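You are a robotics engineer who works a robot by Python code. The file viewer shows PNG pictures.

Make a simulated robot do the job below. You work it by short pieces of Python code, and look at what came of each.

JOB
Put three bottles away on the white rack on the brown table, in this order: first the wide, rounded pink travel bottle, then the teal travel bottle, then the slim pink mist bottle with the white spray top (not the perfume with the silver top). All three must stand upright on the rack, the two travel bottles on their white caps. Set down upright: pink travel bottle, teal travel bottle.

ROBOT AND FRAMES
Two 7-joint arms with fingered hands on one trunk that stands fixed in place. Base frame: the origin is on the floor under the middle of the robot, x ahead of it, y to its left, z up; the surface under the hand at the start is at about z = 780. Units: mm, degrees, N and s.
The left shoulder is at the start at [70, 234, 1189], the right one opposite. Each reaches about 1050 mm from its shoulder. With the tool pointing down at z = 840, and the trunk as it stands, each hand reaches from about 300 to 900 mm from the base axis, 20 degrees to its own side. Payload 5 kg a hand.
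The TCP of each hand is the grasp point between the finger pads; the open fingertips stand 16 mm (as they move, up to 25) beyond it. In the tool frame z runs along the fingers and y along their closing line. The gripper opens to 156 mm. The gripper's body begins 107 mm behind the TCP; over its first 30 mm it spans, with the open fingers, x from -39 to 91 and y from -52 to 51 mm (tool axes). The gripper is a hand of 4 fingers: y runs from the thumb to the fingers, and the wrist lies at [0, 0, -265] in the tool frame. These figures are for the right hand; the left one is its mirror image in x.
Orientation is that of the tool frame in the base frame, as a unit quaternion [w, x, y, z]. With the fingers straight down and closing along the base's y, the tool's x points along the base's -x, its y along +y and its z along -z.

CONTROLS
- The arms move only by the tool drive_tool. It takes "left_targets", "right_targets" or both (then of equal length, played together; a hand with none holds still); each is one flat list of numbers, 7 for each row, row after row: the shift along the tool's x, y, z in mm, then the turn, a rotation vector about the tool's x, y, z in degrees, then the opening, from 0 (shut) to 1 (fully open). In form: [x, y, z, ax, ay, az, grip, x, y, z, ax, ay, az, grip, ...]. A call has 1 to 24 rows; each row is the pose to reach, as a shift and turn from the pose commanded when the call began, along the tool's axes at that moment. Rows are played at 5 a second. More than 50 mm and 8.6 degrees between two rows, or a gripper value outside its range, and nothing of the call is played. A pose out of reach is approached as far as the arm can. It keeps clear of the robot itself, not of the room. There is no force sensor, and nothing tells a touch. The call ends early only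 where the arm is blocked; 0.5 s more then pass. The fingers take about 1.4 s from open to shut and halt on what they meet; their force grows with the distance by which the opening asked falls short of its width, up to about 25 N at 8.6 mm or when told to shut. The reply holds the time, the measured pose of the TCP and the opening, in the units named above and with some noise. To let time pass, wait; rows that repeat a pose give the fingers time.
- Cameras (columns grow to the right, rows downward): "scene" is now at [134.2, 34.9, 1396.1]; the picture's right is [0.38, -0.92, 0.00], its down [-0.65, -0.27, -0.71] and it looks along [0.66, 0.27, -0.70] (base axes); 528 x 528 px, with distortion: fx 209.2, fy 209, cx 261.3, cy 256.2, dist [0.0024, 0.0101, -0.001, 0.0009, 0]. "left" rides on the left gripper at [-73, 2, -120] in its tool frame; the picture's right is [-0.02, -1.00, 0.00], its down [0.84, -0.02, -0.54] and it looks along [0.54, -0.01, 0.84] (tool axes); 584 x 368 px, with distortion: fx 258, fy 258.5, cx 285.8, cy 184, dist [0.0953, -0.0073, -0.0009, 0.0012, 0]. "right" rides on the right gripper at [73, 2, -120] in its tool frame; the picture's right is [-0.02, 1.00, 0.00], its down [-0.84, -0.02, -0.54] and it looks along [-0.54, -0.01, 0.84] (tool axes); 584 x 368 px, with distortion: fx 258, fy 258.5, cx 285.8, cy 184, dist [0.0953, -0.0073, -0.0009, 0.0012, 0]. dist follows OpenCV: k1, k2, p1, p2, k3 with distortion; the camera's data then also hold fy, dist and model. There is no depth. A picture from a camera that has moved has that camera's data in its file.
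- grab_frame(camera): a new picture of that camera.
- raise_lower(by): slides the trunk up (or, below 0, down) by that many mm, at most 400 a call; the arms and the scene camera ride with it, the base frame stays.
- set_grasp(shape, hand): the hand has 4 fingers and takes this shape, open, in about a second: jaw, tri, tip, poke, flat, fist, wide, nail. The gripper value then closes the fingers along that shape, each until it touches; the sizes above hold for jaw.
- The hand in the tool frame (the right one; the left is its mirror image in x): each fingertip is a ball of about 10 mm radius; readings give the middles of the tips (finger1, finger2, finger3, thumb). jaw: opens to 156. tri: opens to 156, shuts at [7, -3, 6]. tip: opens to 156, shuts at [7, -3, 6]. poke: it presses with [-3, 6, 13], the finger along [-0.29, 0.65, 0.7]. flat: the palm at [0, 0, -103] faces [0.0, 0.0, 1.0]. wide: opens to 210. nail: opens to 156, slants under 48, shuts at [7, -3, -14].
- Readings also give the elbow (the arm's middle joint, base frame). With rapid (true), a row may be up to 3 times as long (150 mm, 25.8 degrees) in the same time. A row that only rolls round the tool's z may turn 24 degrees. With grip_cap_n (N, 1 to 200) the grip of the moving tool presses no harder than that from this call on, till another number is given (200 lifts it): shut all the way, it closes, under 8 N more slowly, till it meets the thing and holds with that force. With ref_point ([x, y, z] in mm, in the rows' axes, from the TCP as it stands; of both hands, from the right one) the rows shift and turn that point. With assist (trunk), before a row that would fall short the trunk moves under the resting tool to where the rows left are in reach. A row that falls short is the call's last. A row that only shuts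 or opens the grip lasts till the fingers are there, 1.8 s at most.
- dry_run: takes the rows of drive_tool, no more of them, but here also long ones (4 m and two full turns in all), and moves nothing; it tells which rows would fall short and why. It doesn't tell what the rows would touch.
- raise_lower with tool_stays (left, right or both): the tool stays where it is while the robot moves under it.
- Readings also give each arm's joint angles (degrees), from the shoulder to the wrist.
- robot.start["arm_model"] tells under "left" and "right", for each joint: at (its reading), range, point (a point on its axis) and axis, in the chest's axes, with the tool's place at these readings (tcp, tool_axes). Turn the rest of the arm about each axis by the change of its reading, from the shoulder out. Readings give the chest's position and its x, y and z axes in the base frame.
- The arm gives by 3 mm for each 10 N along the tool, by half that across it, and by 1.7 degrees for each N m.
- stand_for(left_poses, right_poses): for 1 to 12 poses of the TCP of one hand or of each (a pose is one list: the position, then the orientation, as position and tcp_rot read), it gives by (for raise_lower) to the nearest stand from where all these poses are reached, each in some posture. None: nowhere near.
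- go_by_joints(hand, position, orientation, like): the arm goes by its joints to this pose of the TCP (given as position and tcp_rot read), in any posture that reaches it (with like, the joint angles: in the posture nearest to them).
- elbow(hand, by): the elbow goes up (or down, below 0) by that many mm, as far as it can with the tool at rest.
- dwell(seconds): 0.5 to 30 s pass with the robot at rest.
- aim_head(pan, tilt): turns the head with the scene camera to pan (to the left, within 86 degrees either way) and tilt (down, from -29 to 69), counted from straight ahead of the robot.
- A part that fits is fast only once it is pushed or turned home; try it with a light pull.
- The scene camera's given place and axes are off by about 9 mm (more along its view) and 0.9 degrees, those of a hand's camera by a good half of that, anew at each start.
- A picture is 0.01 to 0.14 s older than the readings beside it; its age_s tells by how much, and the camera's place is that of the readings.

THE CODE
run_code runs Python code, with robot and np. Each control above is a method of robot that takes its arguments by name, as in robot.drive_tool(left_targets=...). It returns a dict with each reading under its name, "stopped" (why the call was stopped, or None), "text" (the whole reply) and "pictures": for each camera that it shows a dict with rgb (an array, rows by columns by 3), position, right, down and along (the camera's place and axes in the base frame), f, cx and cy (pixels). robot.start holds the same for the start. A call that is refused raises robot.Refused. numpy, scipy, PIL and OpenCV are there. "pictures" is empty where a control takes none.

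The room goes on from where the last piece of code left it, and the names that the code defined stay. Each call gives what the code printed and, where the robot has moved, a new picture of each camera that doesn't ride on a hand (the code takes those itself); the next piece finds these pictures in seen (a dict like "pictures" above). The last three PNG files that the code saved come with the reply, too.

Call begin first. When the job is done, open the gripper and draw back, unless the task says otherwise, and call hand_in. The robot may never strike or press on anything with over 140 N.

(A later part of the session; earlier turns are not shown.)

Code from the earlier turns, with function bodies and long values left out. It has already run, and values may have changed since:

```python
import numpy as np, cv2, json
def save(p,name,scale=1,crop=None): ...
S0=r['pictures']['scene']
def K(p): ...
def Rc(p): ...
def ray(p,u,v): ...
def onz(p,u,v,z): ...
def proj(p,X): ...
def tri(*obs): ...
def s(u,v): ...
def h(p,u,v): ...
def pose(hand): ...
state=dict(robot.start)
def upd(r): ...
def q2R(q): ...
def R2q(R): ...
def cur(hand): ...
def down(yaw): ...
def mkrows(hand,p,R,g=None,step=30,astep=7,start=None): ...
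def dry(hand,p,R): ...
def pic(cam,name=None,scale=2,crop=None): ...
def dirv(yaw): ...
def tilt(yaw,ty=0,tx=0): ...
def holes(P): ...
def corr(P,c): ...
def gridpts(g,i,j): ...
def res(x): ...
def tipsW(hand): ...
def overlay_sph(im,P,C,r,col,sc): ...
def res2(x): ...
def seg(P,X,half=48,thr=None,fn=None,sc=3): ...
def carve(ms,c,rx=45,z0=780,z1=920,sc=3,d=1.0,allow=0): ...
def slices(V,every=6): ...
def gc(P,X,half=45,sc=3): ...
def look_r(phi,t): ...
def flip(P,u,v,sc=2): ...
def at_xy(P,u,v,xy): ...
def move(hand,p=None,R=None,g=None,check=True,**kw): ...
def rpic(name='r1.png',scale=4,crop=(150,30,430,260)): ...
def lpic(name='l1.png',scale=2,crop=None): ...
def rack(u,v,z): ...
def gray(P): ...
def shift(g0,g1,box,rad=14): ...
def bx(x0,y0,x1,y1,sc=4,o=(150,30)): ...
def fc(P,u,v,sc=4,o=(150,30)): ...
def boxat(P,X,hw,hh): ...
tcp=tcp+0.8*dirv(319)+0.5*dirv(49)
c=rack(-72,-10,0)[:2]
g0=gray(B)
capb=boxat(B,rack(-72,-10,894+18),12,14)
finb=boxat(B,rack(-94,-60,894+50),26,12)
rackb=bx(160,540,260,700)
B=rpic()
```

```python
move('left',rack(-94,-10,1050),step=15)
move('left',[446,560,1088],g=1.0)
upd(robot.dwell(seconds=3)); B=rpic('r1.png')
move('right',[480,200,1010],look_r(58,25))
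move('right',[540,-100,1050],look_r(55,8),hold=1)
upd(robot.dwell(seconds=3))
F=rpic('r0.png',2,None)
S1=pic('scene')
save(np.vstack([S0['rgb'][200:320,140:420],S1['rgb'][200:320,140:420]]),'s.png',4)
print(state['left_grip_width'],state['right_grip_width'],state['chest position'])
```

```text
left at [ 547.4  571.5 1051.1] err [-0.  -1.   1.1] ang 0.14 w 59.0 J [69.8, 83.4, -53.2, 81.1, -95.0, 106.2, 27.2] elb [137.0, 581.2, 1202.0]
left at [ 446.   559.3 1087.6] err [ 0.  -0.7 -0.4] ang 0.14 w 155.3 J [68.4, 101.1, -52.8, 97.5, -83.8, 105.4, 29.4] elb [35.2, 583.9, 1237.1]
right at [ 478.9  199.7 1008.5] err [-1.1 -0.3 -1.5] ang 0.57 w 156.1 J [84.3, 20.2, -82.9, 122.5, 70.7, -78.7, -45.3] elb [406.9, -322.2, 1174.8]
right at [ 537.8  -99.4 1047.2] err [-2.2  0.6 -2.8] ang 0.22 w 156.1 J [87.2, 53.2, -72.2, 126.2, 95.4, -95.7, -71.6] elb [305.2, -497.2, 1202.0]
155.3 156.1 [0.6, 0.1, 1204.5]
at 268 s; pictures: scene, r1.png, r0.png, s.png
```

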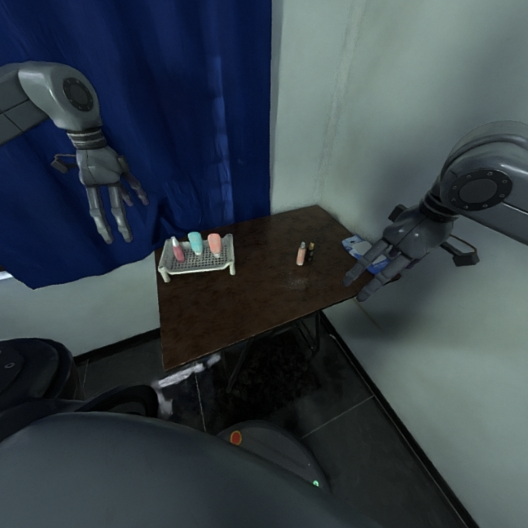

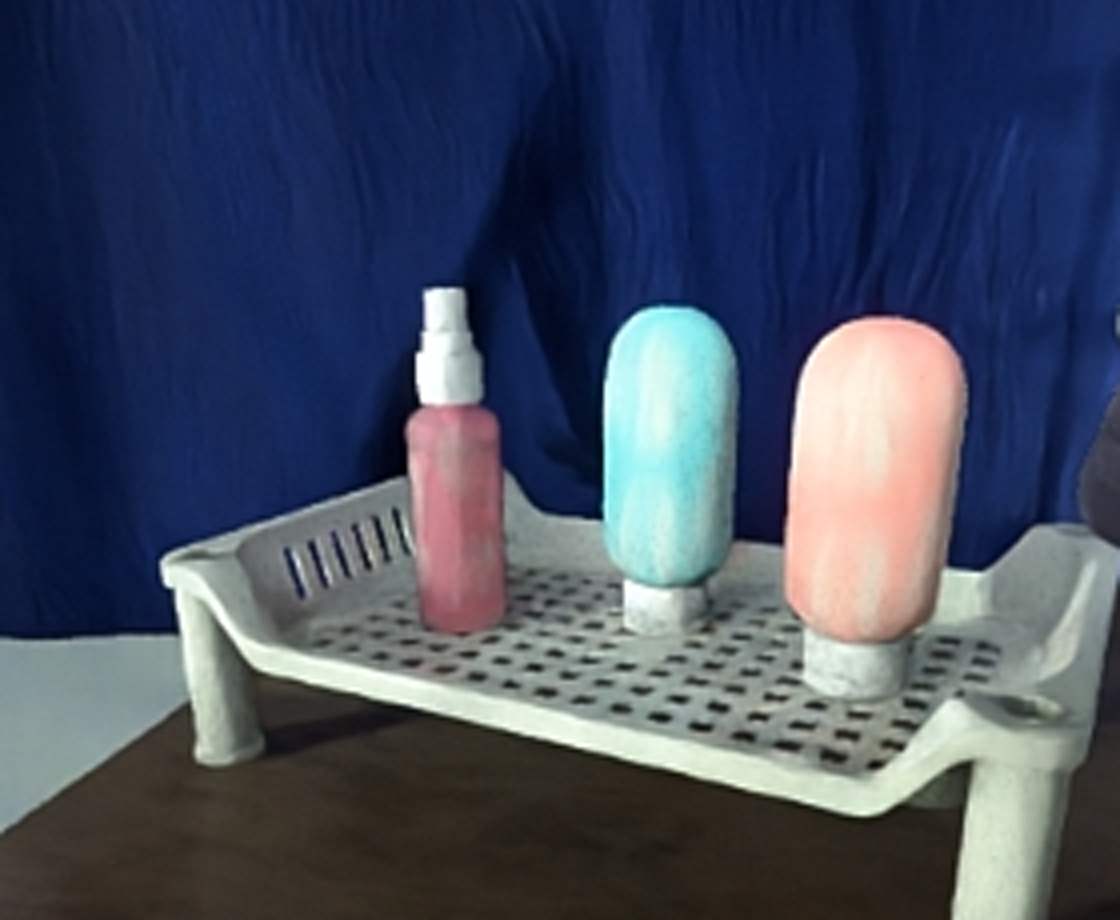

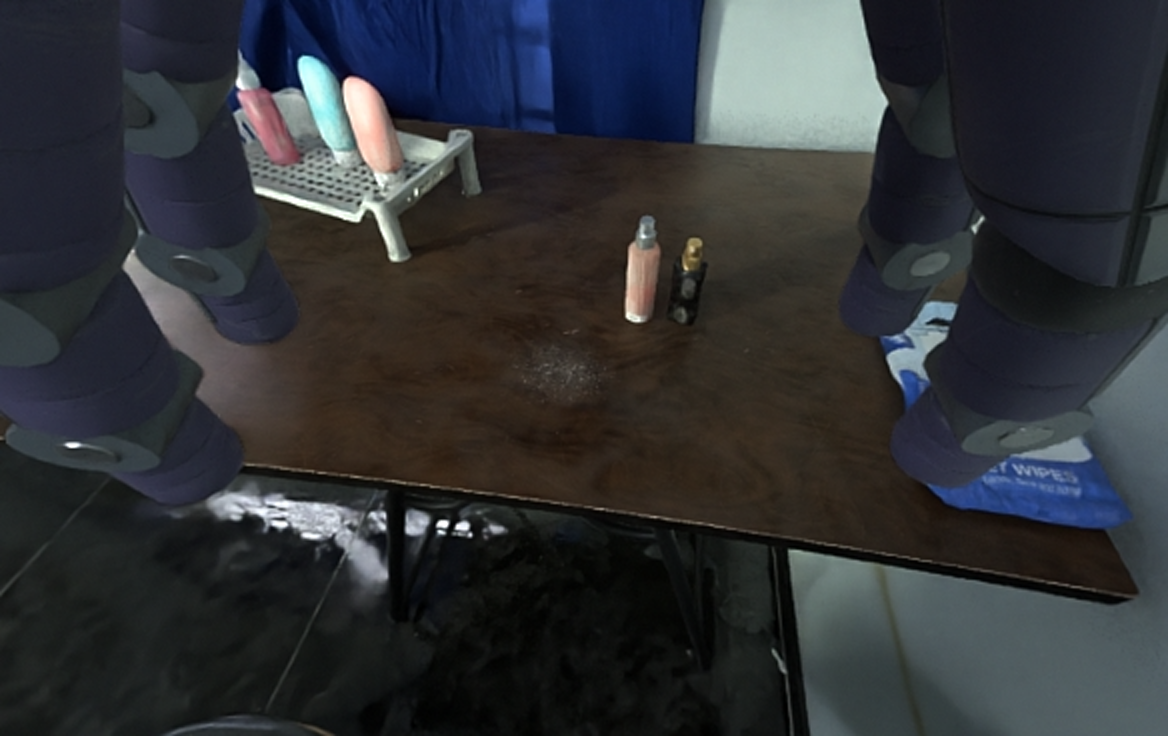

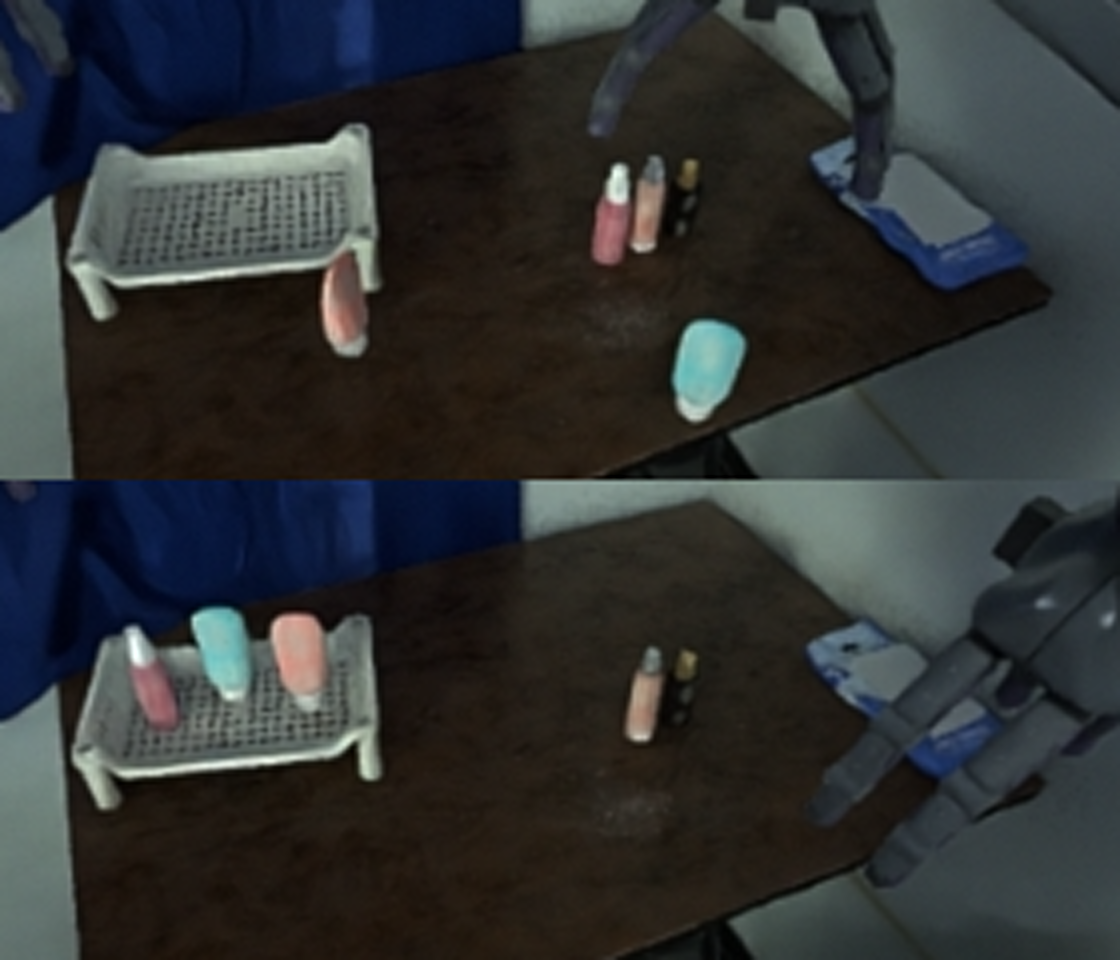

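Request:
hand_in()

```text
Handed in.
```

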